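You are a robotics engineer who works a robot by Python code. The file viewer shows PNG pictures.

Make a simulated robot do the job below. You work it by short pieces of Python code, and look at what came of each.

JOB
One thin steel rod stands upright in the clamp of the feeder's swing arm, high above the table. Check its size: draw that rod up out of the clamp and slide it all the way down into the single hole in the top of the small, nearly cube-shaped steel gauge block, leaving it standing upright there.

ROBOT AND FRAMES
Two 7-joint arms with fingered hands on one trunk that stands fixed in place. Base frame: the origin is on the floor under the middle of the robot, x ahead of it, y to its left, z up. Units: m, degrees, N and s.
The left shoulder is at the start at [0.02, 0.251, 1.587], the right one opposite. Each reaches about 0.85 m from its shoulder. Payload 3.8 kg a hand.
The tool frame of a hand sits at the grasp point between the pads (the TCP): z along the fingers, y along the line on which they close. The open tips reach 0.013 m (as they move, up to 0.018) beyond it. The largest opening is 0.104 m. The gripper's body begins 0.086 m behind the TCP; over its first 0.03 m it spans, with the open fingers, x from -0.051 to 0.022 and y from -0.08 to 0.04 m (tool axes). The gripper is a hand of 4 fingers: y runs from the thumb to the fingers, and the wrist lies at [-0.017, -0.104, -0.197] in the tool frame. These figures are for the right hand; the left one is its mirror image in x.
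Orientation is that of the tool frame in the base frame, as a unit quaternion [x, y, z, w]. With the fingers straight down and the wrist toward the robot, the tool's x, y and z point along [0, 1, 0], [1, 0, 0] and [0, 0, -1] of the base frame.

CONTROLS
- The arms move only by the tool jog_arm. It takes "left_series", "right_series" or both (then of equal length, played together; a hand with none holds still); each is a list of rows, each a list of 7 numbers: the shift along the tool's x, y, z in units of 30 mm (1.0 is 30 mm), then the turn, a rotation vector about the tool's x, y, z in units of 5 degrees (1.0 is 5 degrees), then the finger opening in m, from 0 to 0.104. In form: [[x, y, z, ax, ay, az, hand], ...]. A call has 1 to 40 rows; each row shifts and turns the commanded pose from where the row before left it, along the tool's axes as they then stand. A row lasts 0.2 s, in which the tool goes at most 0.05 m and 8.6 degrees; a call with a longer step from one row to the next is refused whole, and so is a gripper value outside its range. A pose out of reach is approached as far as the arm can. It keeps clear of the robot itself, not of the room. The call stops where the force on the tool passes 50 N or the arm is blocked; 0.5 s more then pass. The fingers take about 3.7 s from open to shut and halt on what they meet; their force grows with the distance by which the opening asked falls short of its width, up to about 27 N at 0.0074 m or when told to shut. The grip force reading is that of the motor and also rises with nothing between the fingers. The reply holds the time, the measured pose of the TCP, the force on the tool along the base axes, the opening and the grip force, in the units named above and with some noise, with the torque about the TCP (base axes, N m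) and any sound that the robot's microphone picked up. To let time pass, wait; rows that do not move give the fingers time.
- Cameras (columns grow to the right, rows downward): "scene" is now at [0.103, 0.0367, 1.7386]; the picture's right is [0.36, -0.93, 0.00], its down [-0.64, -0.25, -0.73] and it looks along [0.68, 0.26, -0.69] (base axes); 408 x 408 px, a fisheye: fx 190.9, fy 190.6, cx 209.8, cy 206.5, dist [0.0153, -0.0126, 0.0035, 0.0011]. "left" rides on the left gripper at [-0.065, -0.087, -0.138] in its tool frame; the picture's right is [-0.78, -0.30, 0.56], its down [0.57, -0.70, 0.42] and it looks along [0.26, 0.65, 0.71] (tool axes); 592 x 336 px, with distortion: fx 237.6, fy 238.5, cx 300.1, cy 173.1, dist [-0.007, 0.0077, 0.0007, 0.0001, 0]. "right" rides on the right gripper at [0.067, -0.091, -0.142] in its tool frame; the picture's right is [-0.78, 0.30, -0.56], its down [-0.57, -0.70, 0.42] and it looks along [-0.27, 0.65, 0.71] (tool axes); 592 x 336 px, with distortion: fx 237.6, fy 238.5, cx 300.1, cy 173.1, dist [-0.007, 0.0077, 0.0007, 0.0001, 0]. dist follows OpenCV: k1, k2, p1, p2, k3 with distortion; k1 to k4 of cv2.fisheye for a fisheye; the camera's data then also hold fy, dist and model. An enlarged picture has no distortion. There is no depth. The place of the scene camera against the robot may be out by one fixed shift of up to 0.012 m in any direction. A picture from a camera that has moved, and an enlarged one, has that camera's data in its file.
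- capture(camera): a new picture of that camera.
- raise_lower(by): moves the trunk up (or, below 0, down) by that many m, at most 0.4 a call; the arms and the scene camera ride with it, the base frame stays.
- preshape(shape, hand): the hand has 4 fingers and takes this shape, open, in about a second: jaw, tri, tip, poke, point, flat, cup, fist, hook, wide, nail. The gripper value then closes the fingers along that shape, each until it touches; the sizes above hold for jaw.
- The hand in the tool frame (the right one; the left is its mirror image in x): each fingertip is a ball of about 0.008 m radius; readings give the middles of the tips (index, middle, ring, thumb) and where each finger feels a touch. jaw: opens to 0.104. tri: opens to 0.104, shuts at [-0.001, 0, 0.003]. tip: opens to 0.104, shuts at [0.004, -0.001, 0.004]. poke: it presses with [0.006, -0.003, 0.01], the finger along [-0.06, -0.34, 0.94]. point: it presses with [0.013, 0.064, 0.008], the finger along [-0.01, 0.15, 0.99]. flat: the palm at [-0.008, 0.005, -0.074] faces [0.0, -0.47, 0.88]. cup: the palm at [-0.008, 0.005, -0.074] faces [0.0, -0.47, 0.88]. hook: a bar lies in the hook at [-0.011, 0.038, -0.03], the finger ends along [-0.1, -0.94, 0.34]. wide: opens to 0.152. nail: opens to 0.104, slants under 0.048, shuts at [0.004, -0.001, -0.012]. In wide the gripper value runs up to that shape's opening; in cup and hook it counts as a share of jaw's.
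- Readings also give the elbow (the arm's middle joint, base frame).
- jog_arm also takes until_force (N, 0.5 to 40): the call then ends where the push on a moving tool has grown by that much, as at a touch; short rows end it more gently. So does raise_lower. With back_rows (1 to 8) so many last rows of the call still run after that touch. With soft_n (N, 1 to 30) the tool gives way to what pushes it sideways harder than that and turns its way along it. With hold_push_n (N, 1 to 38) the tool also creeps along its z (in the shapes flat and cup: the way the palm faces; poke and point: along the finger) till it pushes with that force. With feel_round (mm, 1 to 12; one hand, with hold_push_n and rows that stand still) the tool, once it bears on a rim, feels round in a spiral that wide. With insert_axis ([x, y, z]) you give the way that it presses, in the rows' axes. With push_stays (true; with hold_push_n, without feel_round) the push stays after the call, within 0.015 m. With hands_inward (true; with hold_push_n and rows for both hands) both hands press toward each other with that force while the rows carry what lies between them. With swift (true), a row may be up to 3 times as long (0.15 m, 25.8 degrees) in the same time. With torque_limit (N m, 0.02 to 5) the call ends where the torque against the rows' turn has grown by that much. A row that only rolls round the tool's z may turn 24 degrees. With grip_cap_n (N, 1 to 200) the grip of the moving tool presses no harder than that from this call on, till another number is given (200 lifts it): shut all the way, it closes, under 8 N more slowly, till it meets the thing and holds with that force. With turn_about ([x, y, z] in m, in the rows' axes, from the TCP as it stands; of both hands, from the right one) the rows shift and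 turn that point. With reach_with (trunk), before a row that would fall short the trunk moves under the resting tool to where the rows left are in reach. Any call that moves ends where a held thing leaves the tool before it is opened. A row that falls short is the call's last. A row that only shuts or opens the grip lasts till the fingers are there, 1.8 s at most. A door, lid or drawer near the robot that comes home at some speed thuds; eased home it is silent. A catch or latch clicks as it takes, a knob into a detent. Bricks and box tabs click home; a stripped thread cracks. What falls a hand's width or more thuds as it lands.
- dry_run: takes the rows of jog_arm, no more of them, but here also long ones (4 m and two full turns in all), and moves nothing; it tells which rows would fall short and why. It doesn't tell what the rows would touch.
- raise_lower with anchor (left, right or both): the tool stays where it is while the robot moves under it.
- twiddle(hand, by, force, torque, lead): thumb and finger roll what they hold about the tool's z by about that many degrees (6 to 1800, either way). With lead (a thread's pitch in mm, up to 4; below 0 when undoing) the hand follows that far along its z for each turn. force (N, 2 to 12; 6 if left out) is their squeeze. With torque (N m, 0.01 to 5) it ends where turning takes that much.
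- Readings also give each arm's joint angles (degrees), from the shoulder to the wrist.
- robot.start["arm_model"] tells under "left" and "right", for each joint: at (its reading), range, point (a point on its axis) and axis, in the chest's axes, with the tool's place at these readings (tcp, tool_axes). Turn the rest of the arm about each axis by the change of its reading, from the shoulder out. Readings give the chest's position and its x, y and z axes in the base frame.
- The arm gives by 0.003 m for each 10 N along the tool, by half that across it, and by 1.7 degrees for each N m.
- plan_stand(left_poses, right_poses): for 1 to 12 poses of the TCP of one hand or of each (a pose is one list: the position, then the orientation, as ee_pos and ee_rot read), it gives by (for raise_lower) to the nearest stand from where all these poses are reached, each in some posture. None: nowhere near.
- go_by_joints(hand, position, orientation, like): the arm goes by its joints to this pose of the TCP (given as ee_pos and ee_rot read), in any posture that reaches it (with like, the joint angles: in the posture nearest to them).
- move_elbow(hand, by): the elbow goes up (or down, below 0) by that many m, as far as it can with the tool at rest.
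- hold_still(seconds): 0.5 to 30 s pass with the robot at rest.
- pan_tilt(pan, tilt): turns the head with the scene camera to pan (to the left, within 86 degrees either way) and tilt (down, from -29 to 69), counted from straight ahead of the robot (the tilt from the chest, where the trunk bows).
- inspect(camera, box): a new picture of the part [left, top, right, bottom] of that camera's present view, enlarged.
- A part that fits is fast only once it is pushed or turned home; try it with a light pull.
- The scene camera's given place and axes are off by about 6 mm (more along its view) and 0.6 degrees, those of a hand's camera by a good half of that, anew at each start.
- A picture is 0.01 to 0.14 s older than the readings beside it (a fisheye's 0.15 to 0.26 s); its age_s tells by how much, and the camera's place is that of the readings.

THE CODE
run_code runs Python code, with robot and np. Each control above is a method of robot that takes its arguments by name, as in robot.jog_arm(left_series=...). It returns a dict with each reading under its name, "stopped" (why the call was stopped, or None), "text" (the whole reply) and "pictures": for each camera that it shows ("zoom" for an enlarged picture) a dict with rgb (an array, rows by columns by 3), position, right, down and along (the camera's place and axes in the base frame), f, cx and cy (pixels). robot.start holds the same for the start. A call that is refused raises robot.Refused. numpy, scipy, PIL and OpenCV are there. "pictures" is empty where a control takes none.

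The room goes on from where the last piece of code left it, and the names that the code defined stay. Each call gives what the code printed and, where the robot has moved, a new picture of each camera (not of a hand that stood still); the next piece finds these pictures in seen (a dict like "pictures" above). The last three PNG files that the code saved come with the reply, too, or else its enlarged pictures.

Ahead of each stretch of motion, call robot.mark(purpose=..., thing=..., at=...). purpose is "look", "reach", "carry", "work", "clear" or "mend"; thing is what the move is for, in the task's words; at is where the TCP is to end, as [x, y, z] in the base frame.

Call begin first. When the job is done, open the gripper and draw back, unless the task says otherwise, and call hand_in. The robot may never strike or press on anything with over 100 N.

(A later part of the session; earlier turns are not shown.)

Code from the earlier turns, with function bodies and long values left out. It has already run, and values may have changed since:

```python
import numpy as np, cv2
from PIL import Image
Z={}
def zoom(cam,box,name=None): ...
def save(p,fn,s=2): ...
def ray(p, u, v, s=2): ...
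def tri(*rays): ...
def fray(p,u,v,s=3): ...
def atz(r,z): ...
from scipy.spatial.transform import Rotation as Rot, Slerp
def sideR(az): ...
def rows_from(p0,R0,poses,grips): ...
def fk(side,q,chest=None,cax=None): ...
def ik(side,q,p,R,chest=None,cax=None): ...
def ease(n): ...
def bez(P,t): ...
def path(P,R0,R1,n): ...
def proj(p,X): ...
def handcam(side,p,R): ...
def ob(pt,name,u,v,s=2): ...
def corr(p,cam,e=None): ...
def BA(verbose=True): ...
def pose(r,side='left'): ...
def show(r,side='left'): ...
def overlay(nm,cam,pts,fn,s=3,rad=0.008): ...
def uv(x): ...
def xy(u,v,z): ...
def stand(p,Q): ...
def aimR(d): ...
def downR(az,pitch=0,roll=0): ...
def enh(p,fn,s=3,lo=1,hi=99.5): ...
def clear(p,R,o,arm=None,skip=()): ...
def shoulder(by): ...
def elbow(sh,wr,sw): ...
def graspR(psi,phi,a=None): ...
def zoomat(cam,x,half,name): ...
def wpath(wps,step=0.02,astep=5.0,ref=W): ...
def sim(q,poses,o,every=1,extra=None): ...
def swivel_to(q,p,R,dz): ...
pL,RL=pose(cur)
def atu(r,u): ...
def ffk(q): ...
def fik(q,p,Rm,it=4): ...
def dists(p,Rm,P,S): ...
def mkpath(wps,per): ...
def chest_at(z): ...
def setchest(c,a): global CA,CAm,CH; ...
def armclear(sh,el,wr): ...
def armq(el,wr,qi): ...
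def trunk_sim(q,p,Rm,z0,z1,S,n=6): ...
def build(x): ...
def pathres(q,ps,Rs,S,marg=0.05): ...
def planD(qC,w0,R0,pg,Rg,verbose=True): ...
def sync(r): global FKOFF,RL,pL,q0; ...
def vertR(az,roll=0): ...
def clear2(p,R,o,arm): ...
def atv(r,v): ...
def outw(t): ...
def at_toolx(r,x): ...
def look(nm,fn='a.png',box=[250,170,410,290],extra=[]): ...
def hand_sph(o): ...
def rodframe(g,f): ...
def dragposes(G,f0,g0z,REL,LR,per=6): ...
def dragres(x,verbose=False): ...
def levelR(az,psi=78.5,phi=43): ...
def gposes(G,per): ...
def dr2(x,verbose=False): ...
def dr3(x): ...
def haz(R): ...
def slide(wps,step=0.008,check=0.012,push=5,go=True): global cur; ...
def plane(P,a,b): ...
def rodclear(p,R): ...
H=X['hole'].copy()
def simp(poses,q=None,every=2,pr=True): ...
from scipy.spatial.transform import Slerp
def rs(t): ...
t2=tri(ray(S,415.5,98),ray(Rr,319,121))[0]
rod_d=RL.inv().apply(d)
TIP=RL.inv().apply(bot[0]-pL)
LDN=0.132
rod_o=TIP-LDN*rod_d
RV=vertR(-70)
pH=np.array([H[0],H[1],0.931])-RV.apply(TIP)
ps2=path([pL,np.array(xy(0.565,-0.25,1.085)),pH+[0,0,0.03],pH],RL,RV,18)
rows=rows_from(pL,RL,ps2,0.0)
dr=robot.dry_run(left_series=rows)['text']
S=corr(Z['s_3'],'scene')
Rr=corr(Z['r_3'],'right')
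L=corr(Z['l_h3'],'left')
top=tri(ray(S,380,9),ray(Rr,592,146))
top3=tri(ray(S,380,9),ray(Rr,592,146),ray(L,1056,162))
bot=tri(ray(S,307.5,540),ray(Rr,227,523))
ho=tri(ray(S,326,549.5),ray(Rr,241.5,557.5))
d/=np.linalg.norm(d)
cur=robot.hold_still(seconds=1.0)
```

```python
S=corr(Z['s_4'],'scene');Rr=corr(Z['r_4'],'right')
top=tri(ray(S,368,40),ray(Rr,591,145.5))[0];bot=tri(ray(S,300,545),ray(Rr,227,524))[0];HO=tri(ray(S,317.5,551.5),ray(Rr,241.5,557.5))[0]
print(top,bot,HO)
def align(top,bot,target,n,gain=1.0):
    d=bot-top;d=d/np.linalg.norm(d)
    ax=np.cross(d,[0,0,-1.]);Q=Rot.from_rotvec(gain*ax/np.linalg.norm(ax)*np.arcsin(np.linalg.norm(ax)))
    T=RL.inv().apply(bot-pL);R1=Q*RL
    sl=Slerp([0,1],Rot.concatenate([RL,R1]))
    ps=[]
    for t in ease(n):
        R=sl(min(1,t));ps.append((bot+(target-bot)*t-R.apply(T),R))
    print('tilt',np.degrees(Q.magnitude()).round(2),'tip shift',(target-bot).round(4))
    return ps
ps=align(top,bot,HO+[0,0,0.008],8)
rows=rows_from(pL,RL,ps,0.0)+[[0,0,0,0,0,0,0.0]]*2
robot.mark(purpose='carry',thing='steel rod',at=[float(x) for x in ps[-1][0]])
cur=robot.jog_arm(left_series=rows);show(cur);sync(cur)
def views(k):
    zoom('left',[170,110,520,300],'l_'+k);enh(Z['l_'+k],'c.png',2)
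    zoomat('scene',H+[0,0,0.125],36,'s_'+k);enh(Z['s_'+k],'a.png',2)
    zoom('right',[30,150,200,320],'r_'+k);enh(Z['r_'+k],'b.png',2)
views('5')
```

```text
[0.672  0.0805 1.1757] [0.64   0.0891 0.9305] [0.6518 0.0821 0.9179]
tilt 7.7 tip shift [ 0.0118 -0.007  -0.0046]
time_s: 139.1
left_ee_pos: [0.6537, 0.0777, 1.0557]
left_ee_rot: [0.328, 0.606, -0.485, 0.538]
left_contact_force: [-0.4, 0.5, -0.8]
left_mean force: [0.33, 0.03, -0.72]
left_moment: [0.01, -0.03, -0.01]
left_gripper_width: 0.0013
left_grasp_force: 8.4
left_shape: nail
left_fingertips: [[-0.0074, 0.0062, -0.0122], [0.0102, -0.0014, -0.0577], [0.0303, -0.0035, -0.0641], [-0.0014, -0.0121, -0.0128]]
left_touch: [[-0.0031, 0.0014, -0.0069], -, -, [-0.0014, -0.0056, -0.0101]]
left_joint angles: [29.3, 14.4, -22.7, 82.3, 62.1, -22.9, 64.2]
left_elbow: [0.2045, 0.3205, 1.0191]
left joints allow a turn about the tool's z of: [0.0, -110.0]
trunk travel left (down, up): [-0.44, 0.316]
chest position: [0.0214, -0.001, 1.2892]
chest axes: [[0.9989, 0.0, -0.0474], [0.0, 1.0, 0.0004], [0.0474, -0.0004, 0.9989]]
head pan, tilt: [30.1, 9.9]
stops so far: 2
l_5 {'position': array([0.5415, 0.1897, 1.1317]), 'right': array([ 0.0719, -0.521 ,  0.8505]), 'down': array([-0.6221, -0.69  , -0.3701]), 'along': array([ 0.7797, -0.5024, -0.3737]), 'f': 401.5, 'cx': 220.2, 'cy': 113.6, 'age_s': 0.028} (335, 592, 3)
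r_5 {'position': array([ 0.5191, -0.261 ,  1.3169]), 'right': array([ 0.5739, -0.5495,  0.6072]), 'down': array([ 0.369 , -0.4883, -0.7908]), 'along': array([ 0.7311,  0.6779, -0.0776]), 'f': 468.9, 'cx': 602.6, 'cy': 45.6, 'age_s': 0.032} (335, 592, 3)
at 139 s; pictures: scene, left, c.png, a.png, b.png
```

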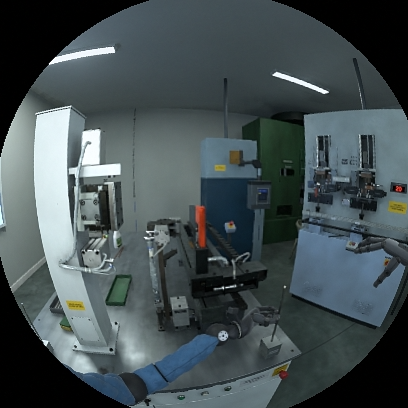

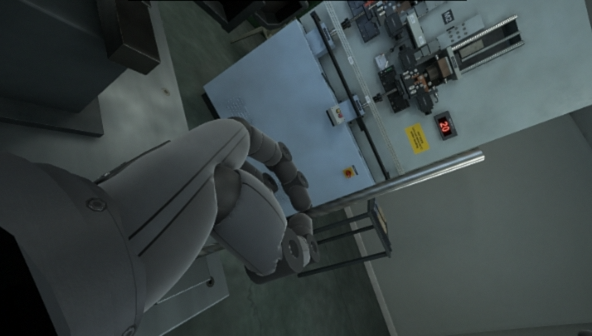

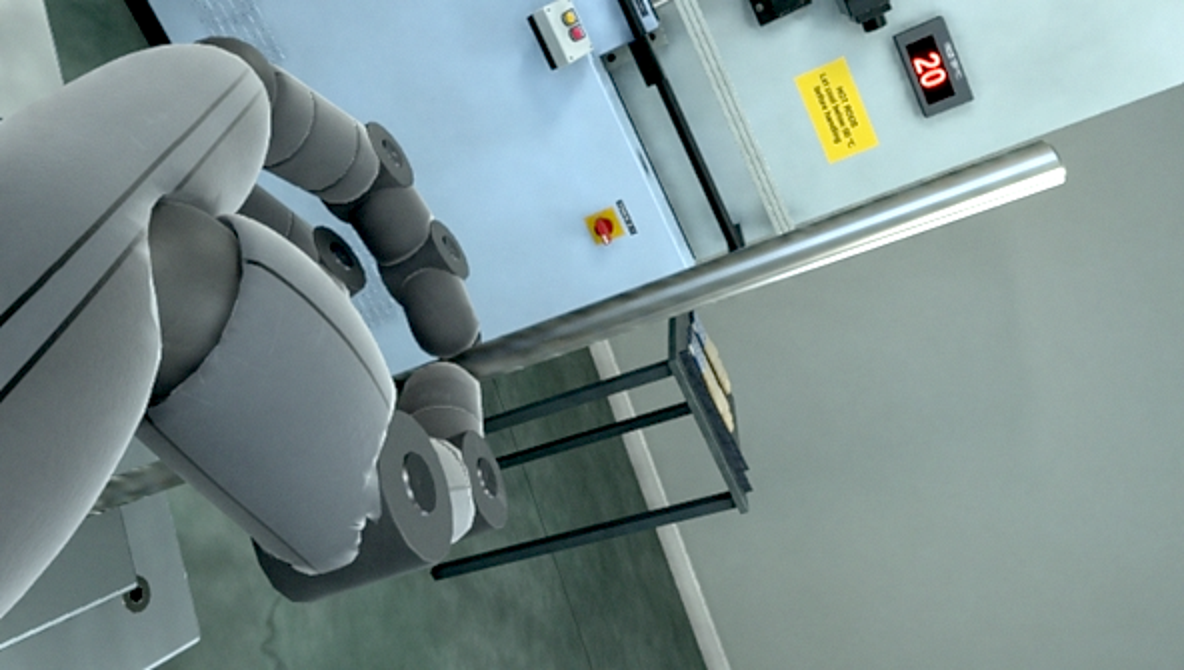

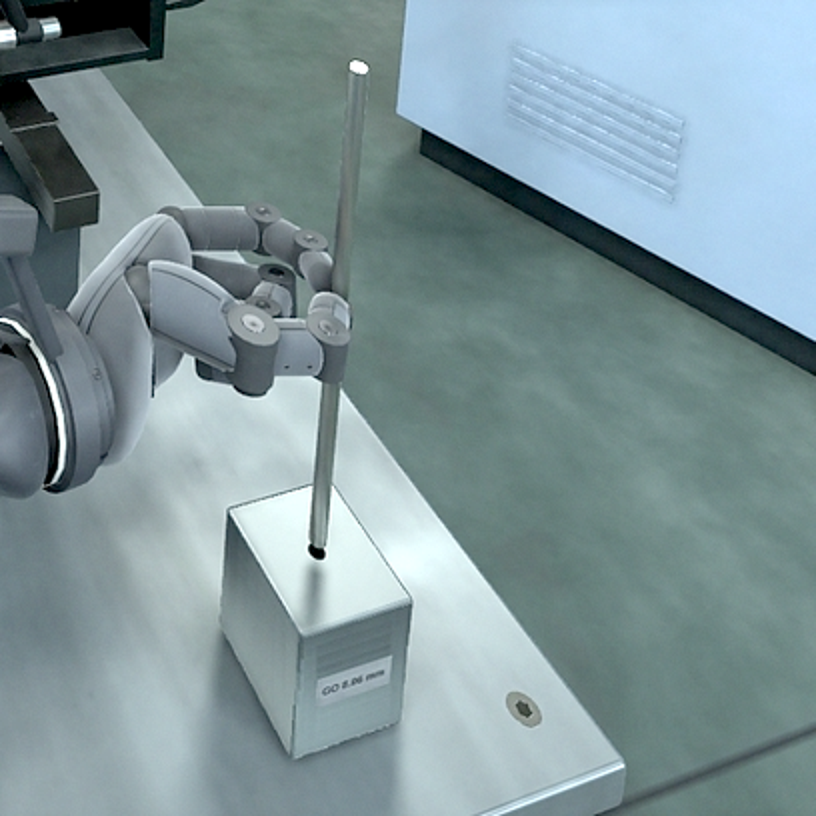

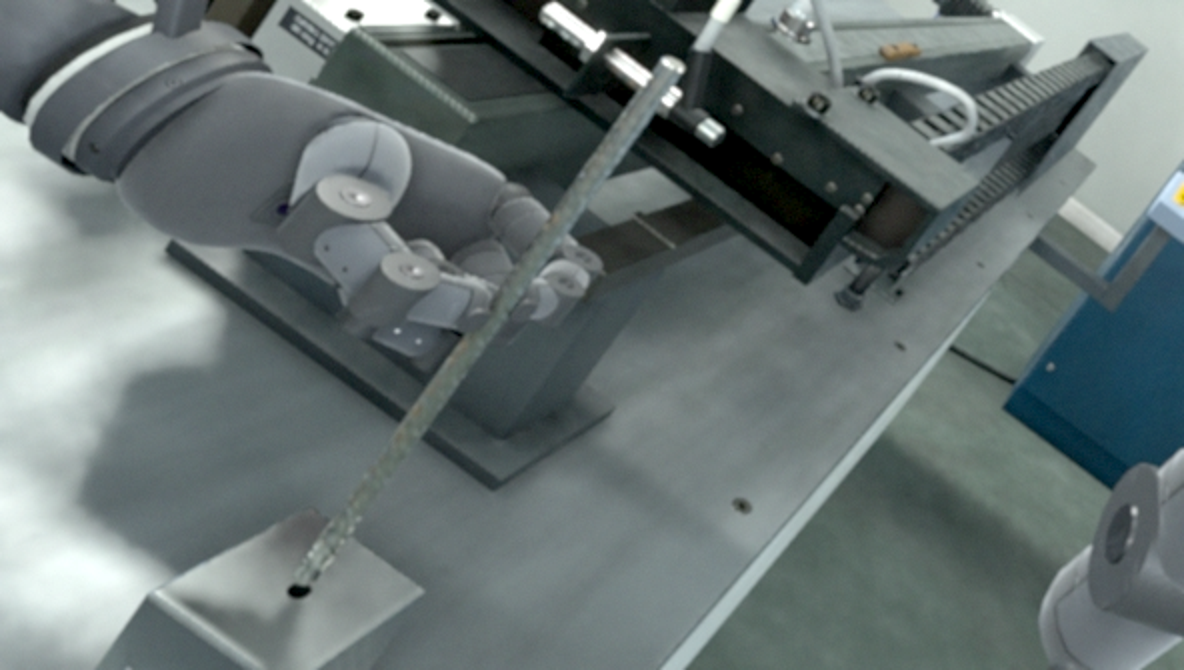

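```python
def fine(k,N=4):
    out={}
    for cam,half,nm in (('scene',10,'sf'+k),('right',16,'rf'+k)):
        acc=[]
        for i in range(N):
            zoomat(cam,HO+[0,0,0.01],half,nm);acc.append(Z[nm]['rgb'].astype(float))
        Z[nm]=dict(Z[nm]);Z[nm]['rgb']=np.mean(acc,0).astype(np.uint8)
        print(nm,Z[nm]['f'],Z[nm]['rgb'].shape)
    enh(Z['sf'+k],'a.png',2,lo=0.1);enh(Z['rf'+k],'b.png',2,lo=0.1)
fine('5')
S=corr(Z['s_5'],'scene');Rr=corr(Z['r_5'],'right')
print(tri(ray(S,358.5,67),ray(Rr,673,64)),tri(ray(S,318.5,540),ray(Rr,305,580)),tri(ray(S,317.5,551.5),ray(Rr,299,591)))
```

```text
sf5 1522.0 (408, 408, 3)
rf5 2468.7 (335, 592, 3)
(array([0.6523, 0.082 , 1.1732]), [0.0007, 0.0007]) (array([0.6519, 0.0821, 0.9237]), [0.0001, 0.0001]) (array([0.6524, 0.0823, 0.9173]), [0.0005, 0.0005])
at 139 s; pictures: a.png, b.png
```

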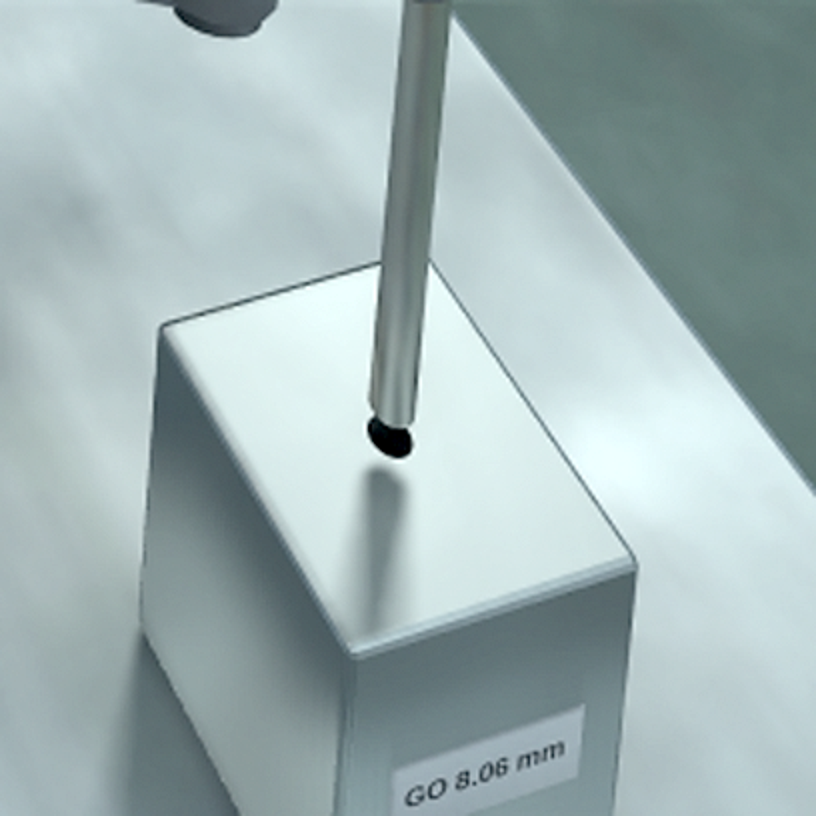

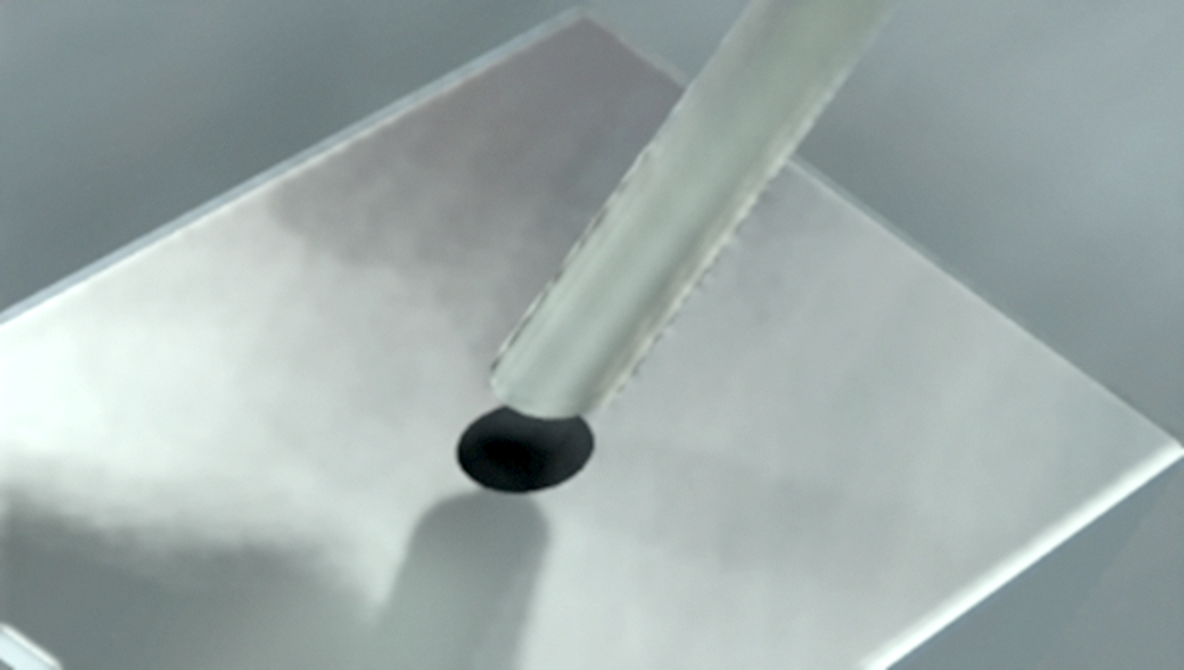

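```python
def rect(nm,cam,c,wx=0.012,z0=-0.012,z1=0.036,res=0.00005):
    P=corr(Z[nm],cam);v=np.array(c)-P['position'];v[2]=0;v/=np.linalg.norm(v);e=np.array([v[1],-v[0],0])
    a=np.arange(-wx,wx,res);b=np.arange(z1,z0,-res);A,B=np.meshgrid(a,b)
    Xs=np.array(c)+A[...,None]*e+B[...,None]*np.array([0,0,1.])-P['position']
    zz=Xs@P['along'];U=P['f']*(Xs@P['right'])/zz+P['cx'];V=P['f']*(Xs@P['down'])/zz+P['cy']
    im=cv2.remap(Z[nm]['rgb'],U.astype(np.float32),V.astype(np.float32),cv2.INTER_CUBIC)
    return im,e,a,b
def rects(k,fn='a.png'):
    ims=[]
    for nm,cam in (('sf'+k,'scene'),('rf'+k,'right')):
        im,e,a,b=rect(nm,cam,HO);print(cam,'picture right =',e.round(3))
        f=im.astype(float);lo,hi=np.percentile(f[f>0],[8,99.5]);f=np.clip((f-lo*0.7)/(hi-lo*0.7),0,1)*255
        f=f.astype(np.uint8).copy()
        for x in range(0,480,20): cv2.line(f,(x,950),(x,959 if x%100 else 940),(255,0,0),1)
        ims.append(f)
    Image.fromarray(np.hstack(ims)).save(fn)
rects('5')
```

```text
scene picture right = [ 0.076 -0.997  0.   ]
right picture right = [ 0.936 -0.353  0.   ]
at 139 s; pictures: a.png
```

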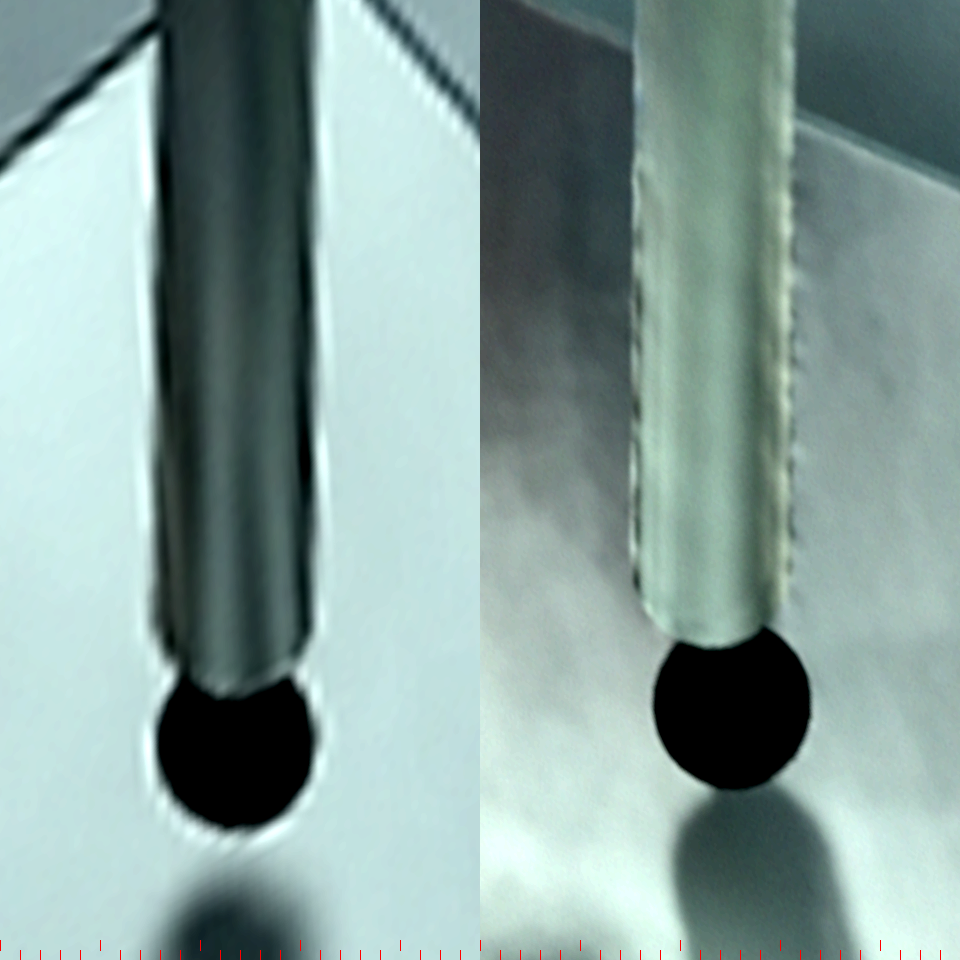

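```python
def shift(d,n=3,rest=2,g=0.0,**kw):
    global cur
    dt=RL.inv().apply(np.array(d))/0.03/n
    rows=[[*map(float,dt),0,0,0,g]]*n+[[0,0,0,0,0,0,g]]*rest
    cur=robot.jog_arm(left_series=rows,**kw);sync(cur)
    print(cur['stopped'],{k:cur.get(k) for k in ('time_s','left_ee_pos','left_contact_force','left_mean force','left_gripper_width','left_grasp_force','left_fingertips')})
robot.mark(purpose='carry',thing='steel rod',at=[float(x) for x in pL+[0.001,0,-0.0055]])
shift([0.00106,0,-0.0055])
fine('6');rects('6','c.png')
```

```text
None {'time_s': 140.2, 'left_ee_pos': [0.6553, 0.0785, 1.0514], 'left_contact_force': [0.1, 1.2, -0.7], 'left_mean force': [-0.26, 0.21, -0.79], 'left_gripper_width': 0.0013, 'left_grasp_force': 8.0, 'left_fingertips': [[-0.0074, 0.0062, -0.0122], [0.0102, -0.0014, -0.0577], [0.0303, -0.0035, -0.0641], [-0.0014, -0.0121, -0.0128]]}
sf6 1522.0 (408, 408, 3)
rf6 2468.7 (335, 592, 3)
scene picture right = [ 0.076 -0.997  0.   ]
right picture right = [ 0.936 -0.353  0.   ]
at 140 s; pictures: scene, left, a.png, b.png, c.png
```

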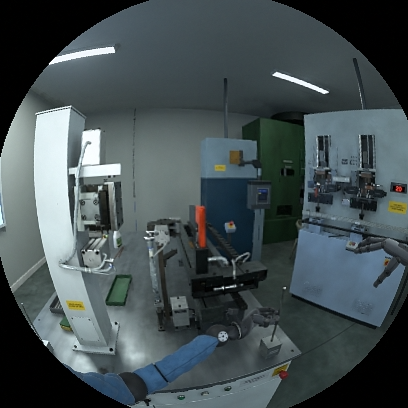

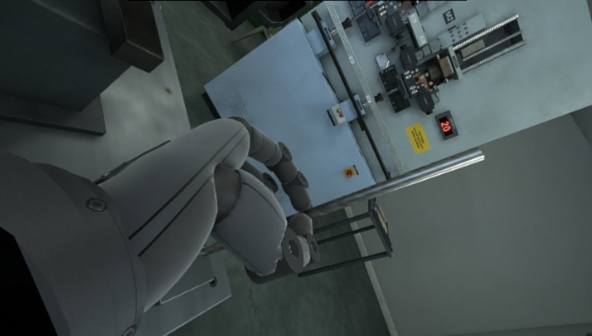

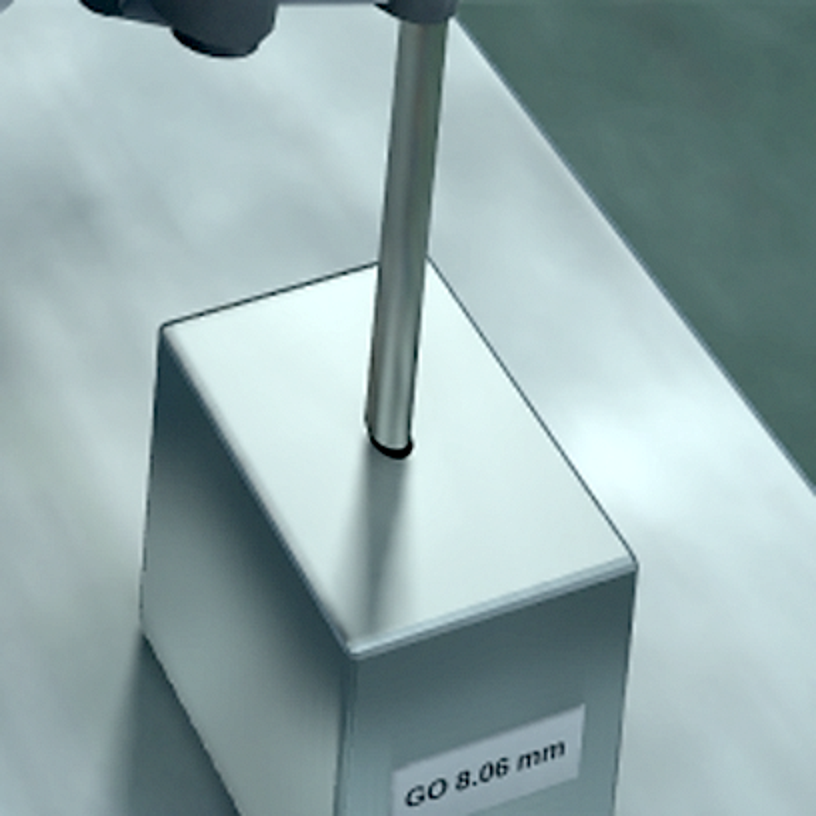

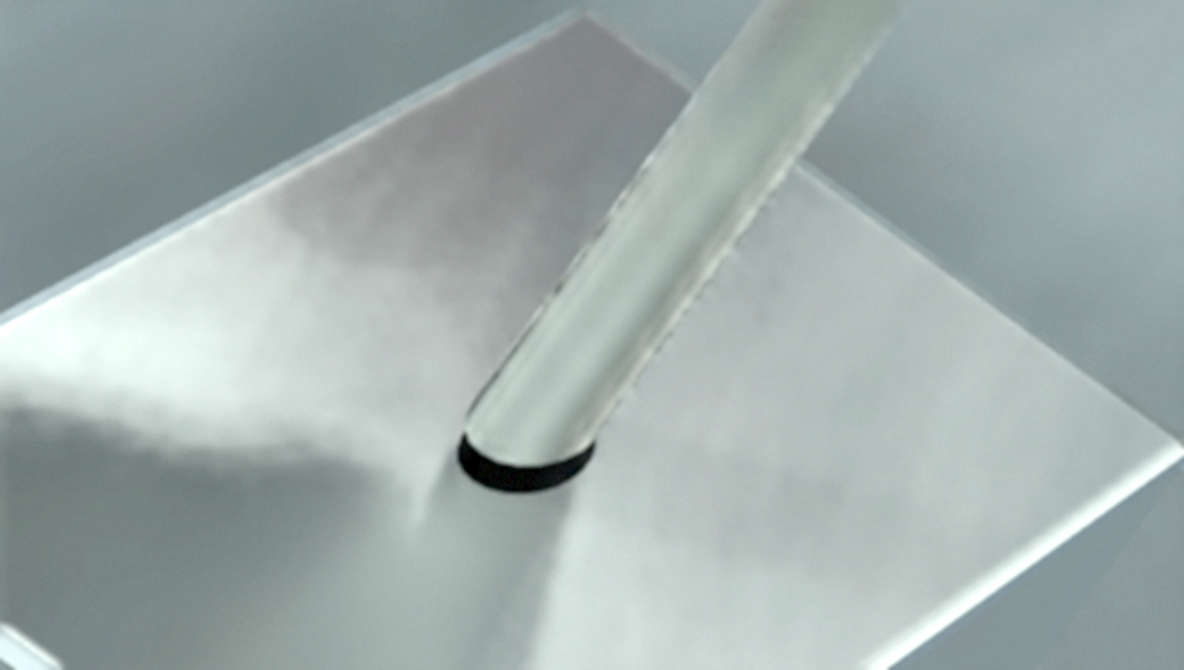

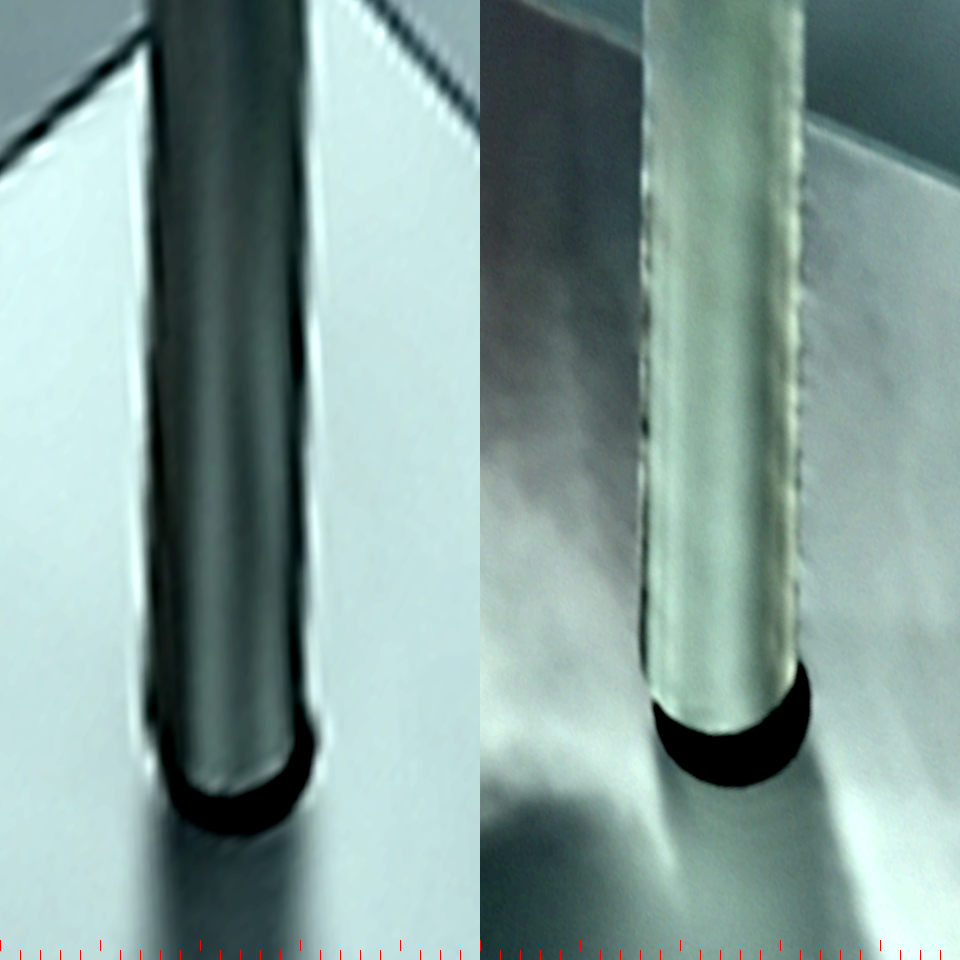

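```python
shift([0.00045,-0.0006,-0.0012],n=2,rest=2)
fine('7');rects('7','c.png')
```

```text
None {'time_s': 141.1, 'left_ee_pos': [0.6561, 0.0779, 1.05], 'left_contact_force': [0.9, 0.6, -0.4], 'left_mean force': [-0.07, -0.04, -1.1], 'left_gripper_width': 0.0015, 'left_grasp_force': 8.1, 'left_fingertips': [[-0.0074, 0.0062, -0.0122], [0.0102, -0.0014, -0.0577], [0.0303, -0.0035, -0.0641], [-0.0003, -0.0116, -0.0133]]}
sf7 1522.0 (408, 408, 3)
rf7 2468.7 (335, 592, 3)
scene picture right = [ 0.076 -0.997  0.   ]
right picture right = [ 0.936 -0.353  0.   ]
at 141 s; pictures: scene, a.png, b.png, c.png
```

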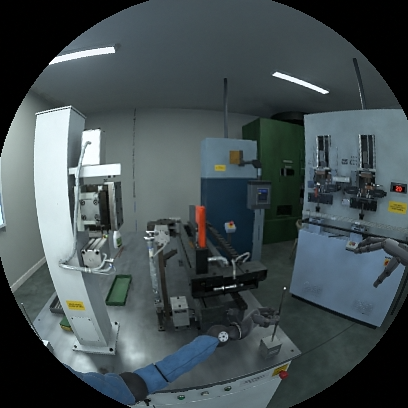

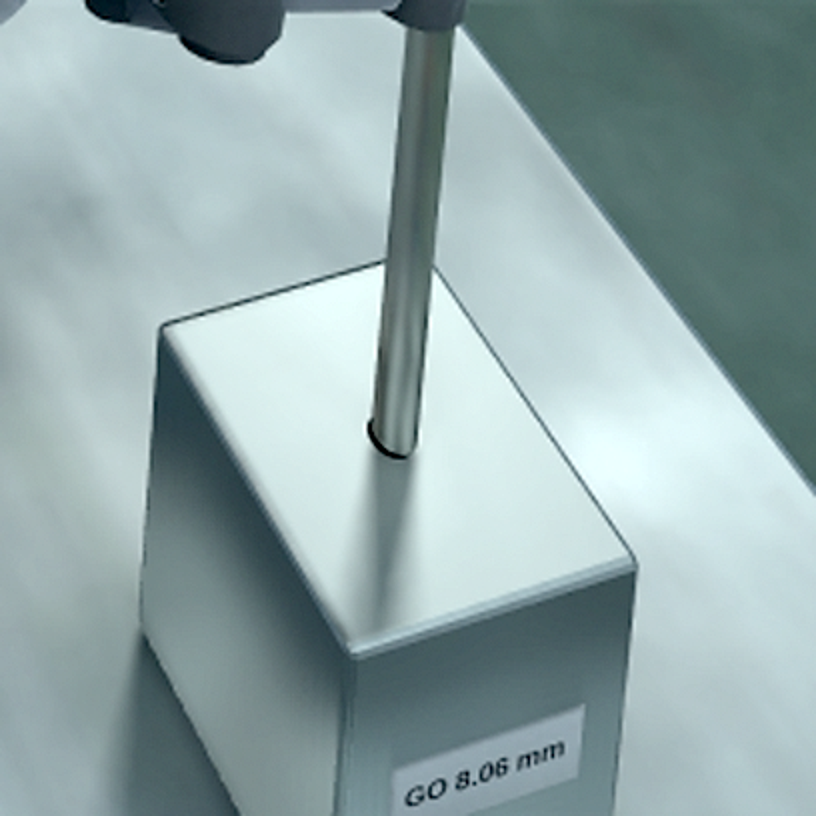

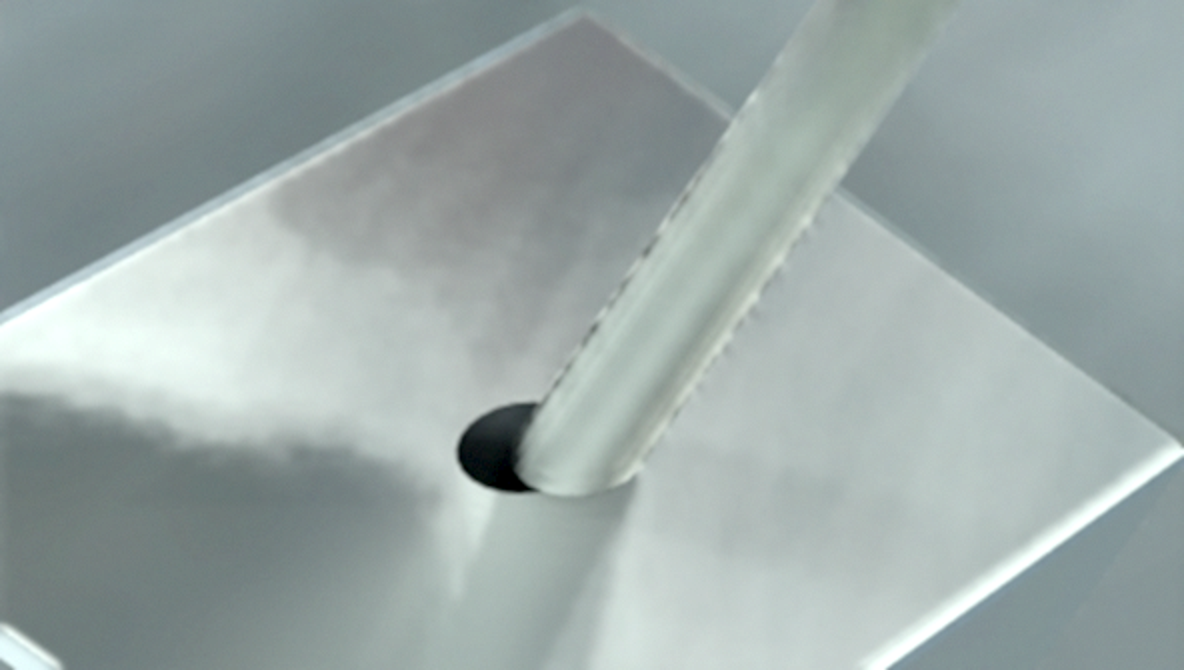

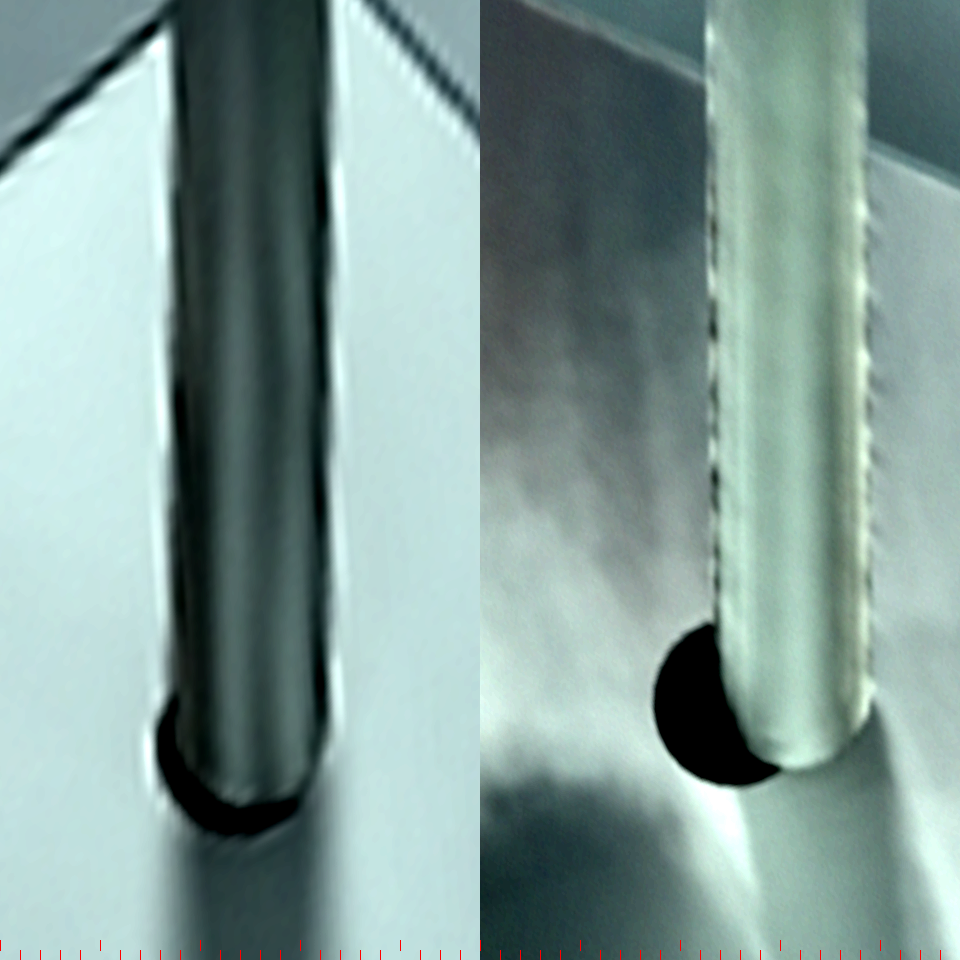

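```python
cur=robot.hold_still(seconds=0.5);sync(cur)
print({k:cur.get(k) for k in ('time_s','left_ee_pos','left_mean force','left_gripper_width','left_grasp_force','left_fingertips','left_touch')})
fine('8',2);rects('8','c.png');zoom('left',[170,110,520,300],'l_8');enh(Z['l_8'],'d.png',2)
```

```text
{'time_s': 141.6, 'left_ee_pos': [0.6561, 0.0779, 1.05], 'left_mean force': [0.0, -0.06, -0.84], 'left_gripper_width': 0.0016, 'left_grasp_force': 7.9, 'left_fingertips': [[-0.0074, 0.0062, -0.0122], [0.0102, -0.0014, -0.0577], [0.0303, -0.0035, -0.0641], [0.0002, -0.0109, -0.0133]], 'left_touch': [[-0.0032, 0.0013, -0.006], None, None, [-0.002, -0.006, -0.0102]]}
sf8 1522.0 (408, 408, 3)
rf8 2468.7 (335, 592, 3)
scene picture right = [ 0.076 -0.997  0.   ]
right picture right = [ 0.936 -0.353  0.   ]
l_8 {'position': array([0.544 , 0.1887, 1.1255]), 'right': array([ 0.0738, -0.5194,  0.8514]), 'down': array([-0.6227, -0.6908, -0.3675]), 'along': array([ 0.779 , -0.503 , -0.3743]), 'f': 401.5, 'cx': 220.2, 'cy': 113.6, 'age_s': 0.027} (335, 592, 3)
at 142 s; pictures: scene, b.png, c.png, d.png
```

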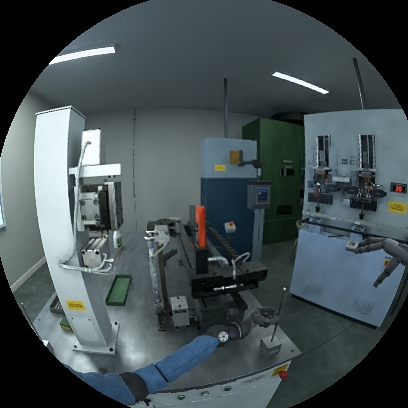

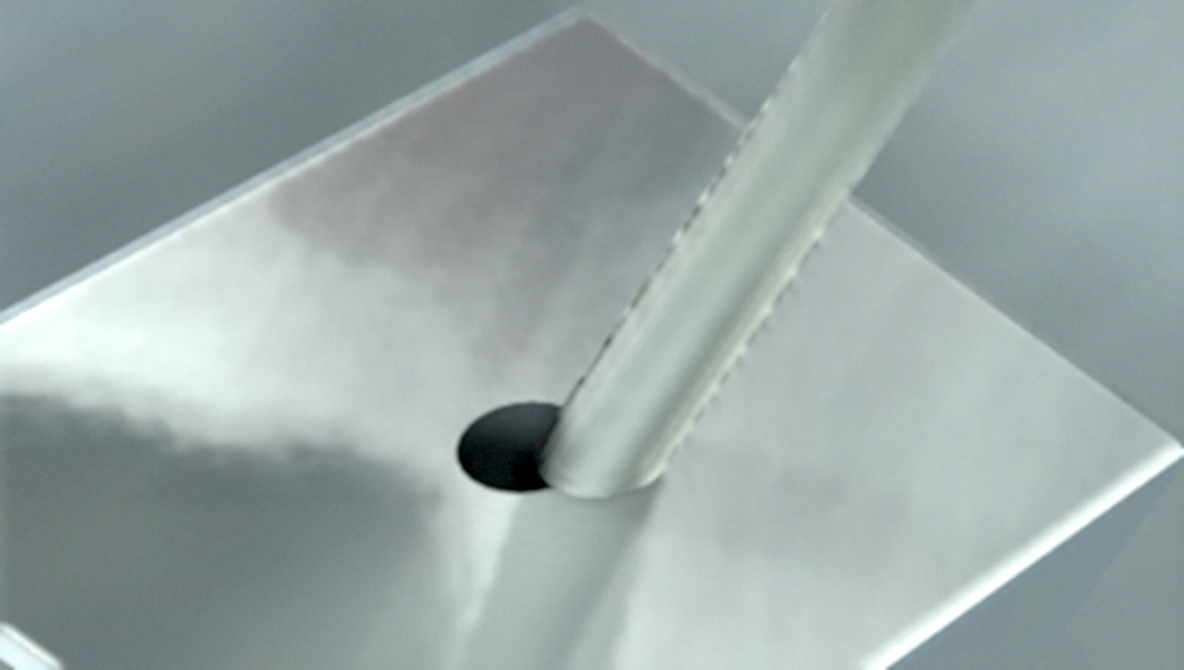

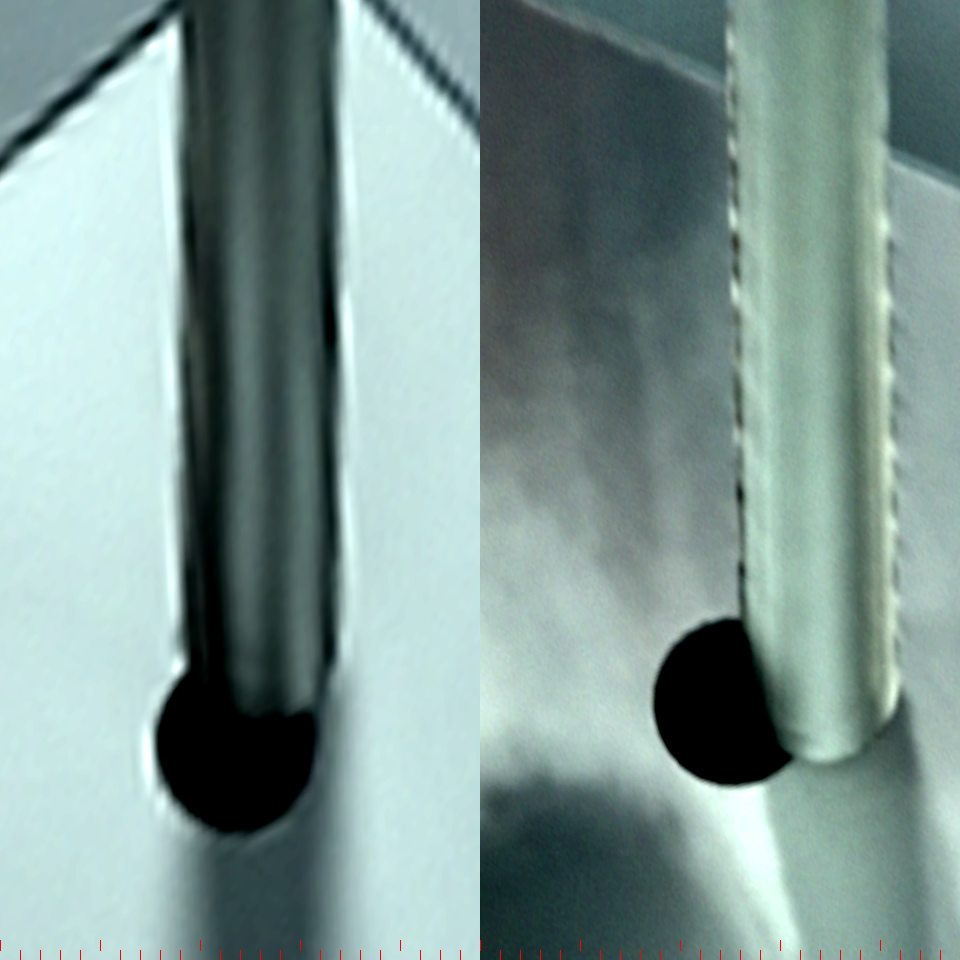

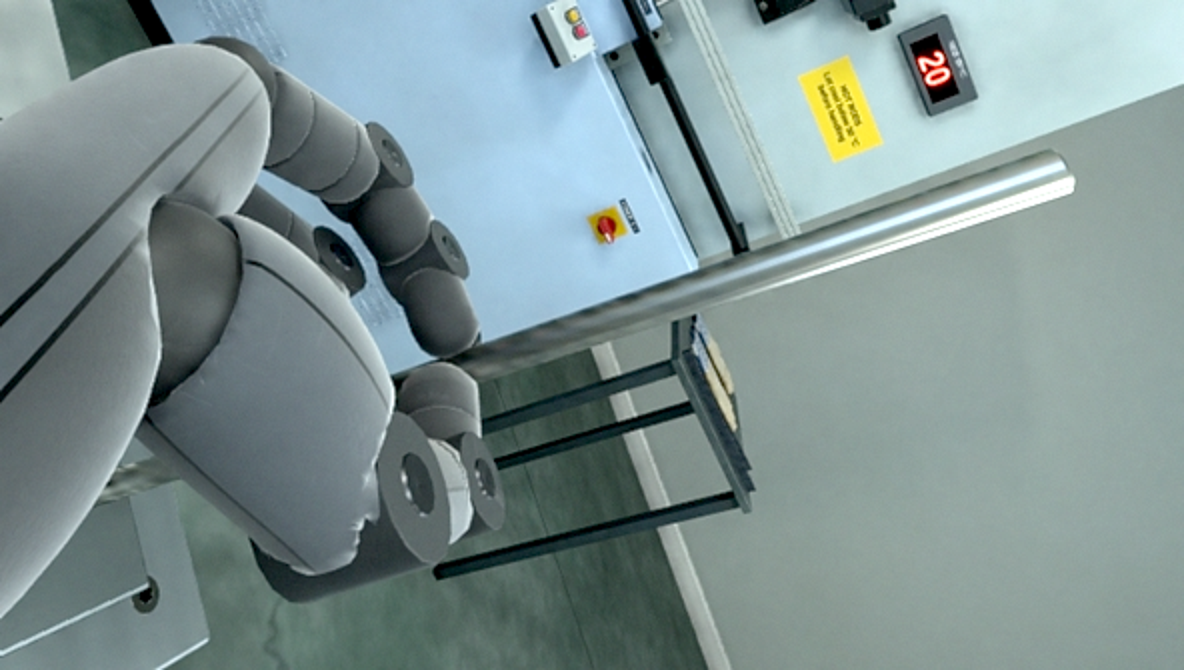

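```python
E12=np.array([[0.076,-0.997],[0.936,-0.353]])
def off(s,r): return np.linalg.solve(E12,np.array([s-236,r-732])*0.00005)
o=off(259.5,819.5);print(o)
b_=HO+[o[0],o[1],0.0012];pin=HO+[0.0003,-0.0005,0.133];t_=b_+(pin-b_)*0.25/0.132
ps=align(t_,b_,HO+[0,0,0.0014],3)
rows=rows_from(pL,RL,ps,0.0)+[[0,0,0,0,0,0,0.0]]*3
cur=robot.jog_arm(left_series=rows);sync(cur)
print({k:cur.get(k) for k in ('time_s','left_ee_pos','left_mean force','left_gripper_width','left_grasp_force','left_fingertips','left_touch')})
fine('9',2);rects('9','c.png')
```

```text
[ 0.00435487 -0.00084657]
tilt 1.77 tip shift [-0.0044  0.0008  0.0002]
{'time_s': 142.9, 'left_ee_pos': [0.6558, 0.0784, 1.0487], 'left_mean force': [0.08, 0.08, -1.31], 'left_gripper_width': 0.0016, 'left_grasp_force': 8.2, 'left_fingertips': [[-0.0074, 0.0062, -0.0122], [0.0102, -0.0014, -0.0577], [0.0303, -0.0035, -0.0641], [0.0002, -0.0109, -0.0133]], 'left_touch': [[-0.0029, 0.0015, -0.0064], None, None, [-0.0025, -0.0054, -0.0095]]}
sf9 1522.0 (408, 408, 3)
rf9 2468.7 (335, 592, 3)
scene picture right = [ 0.076 -0.997  0.   ]
right picture right = [ 0.936 -0.353  0.   ]
at 143 s; pictures: scene, a.png, b.png, c.png
```

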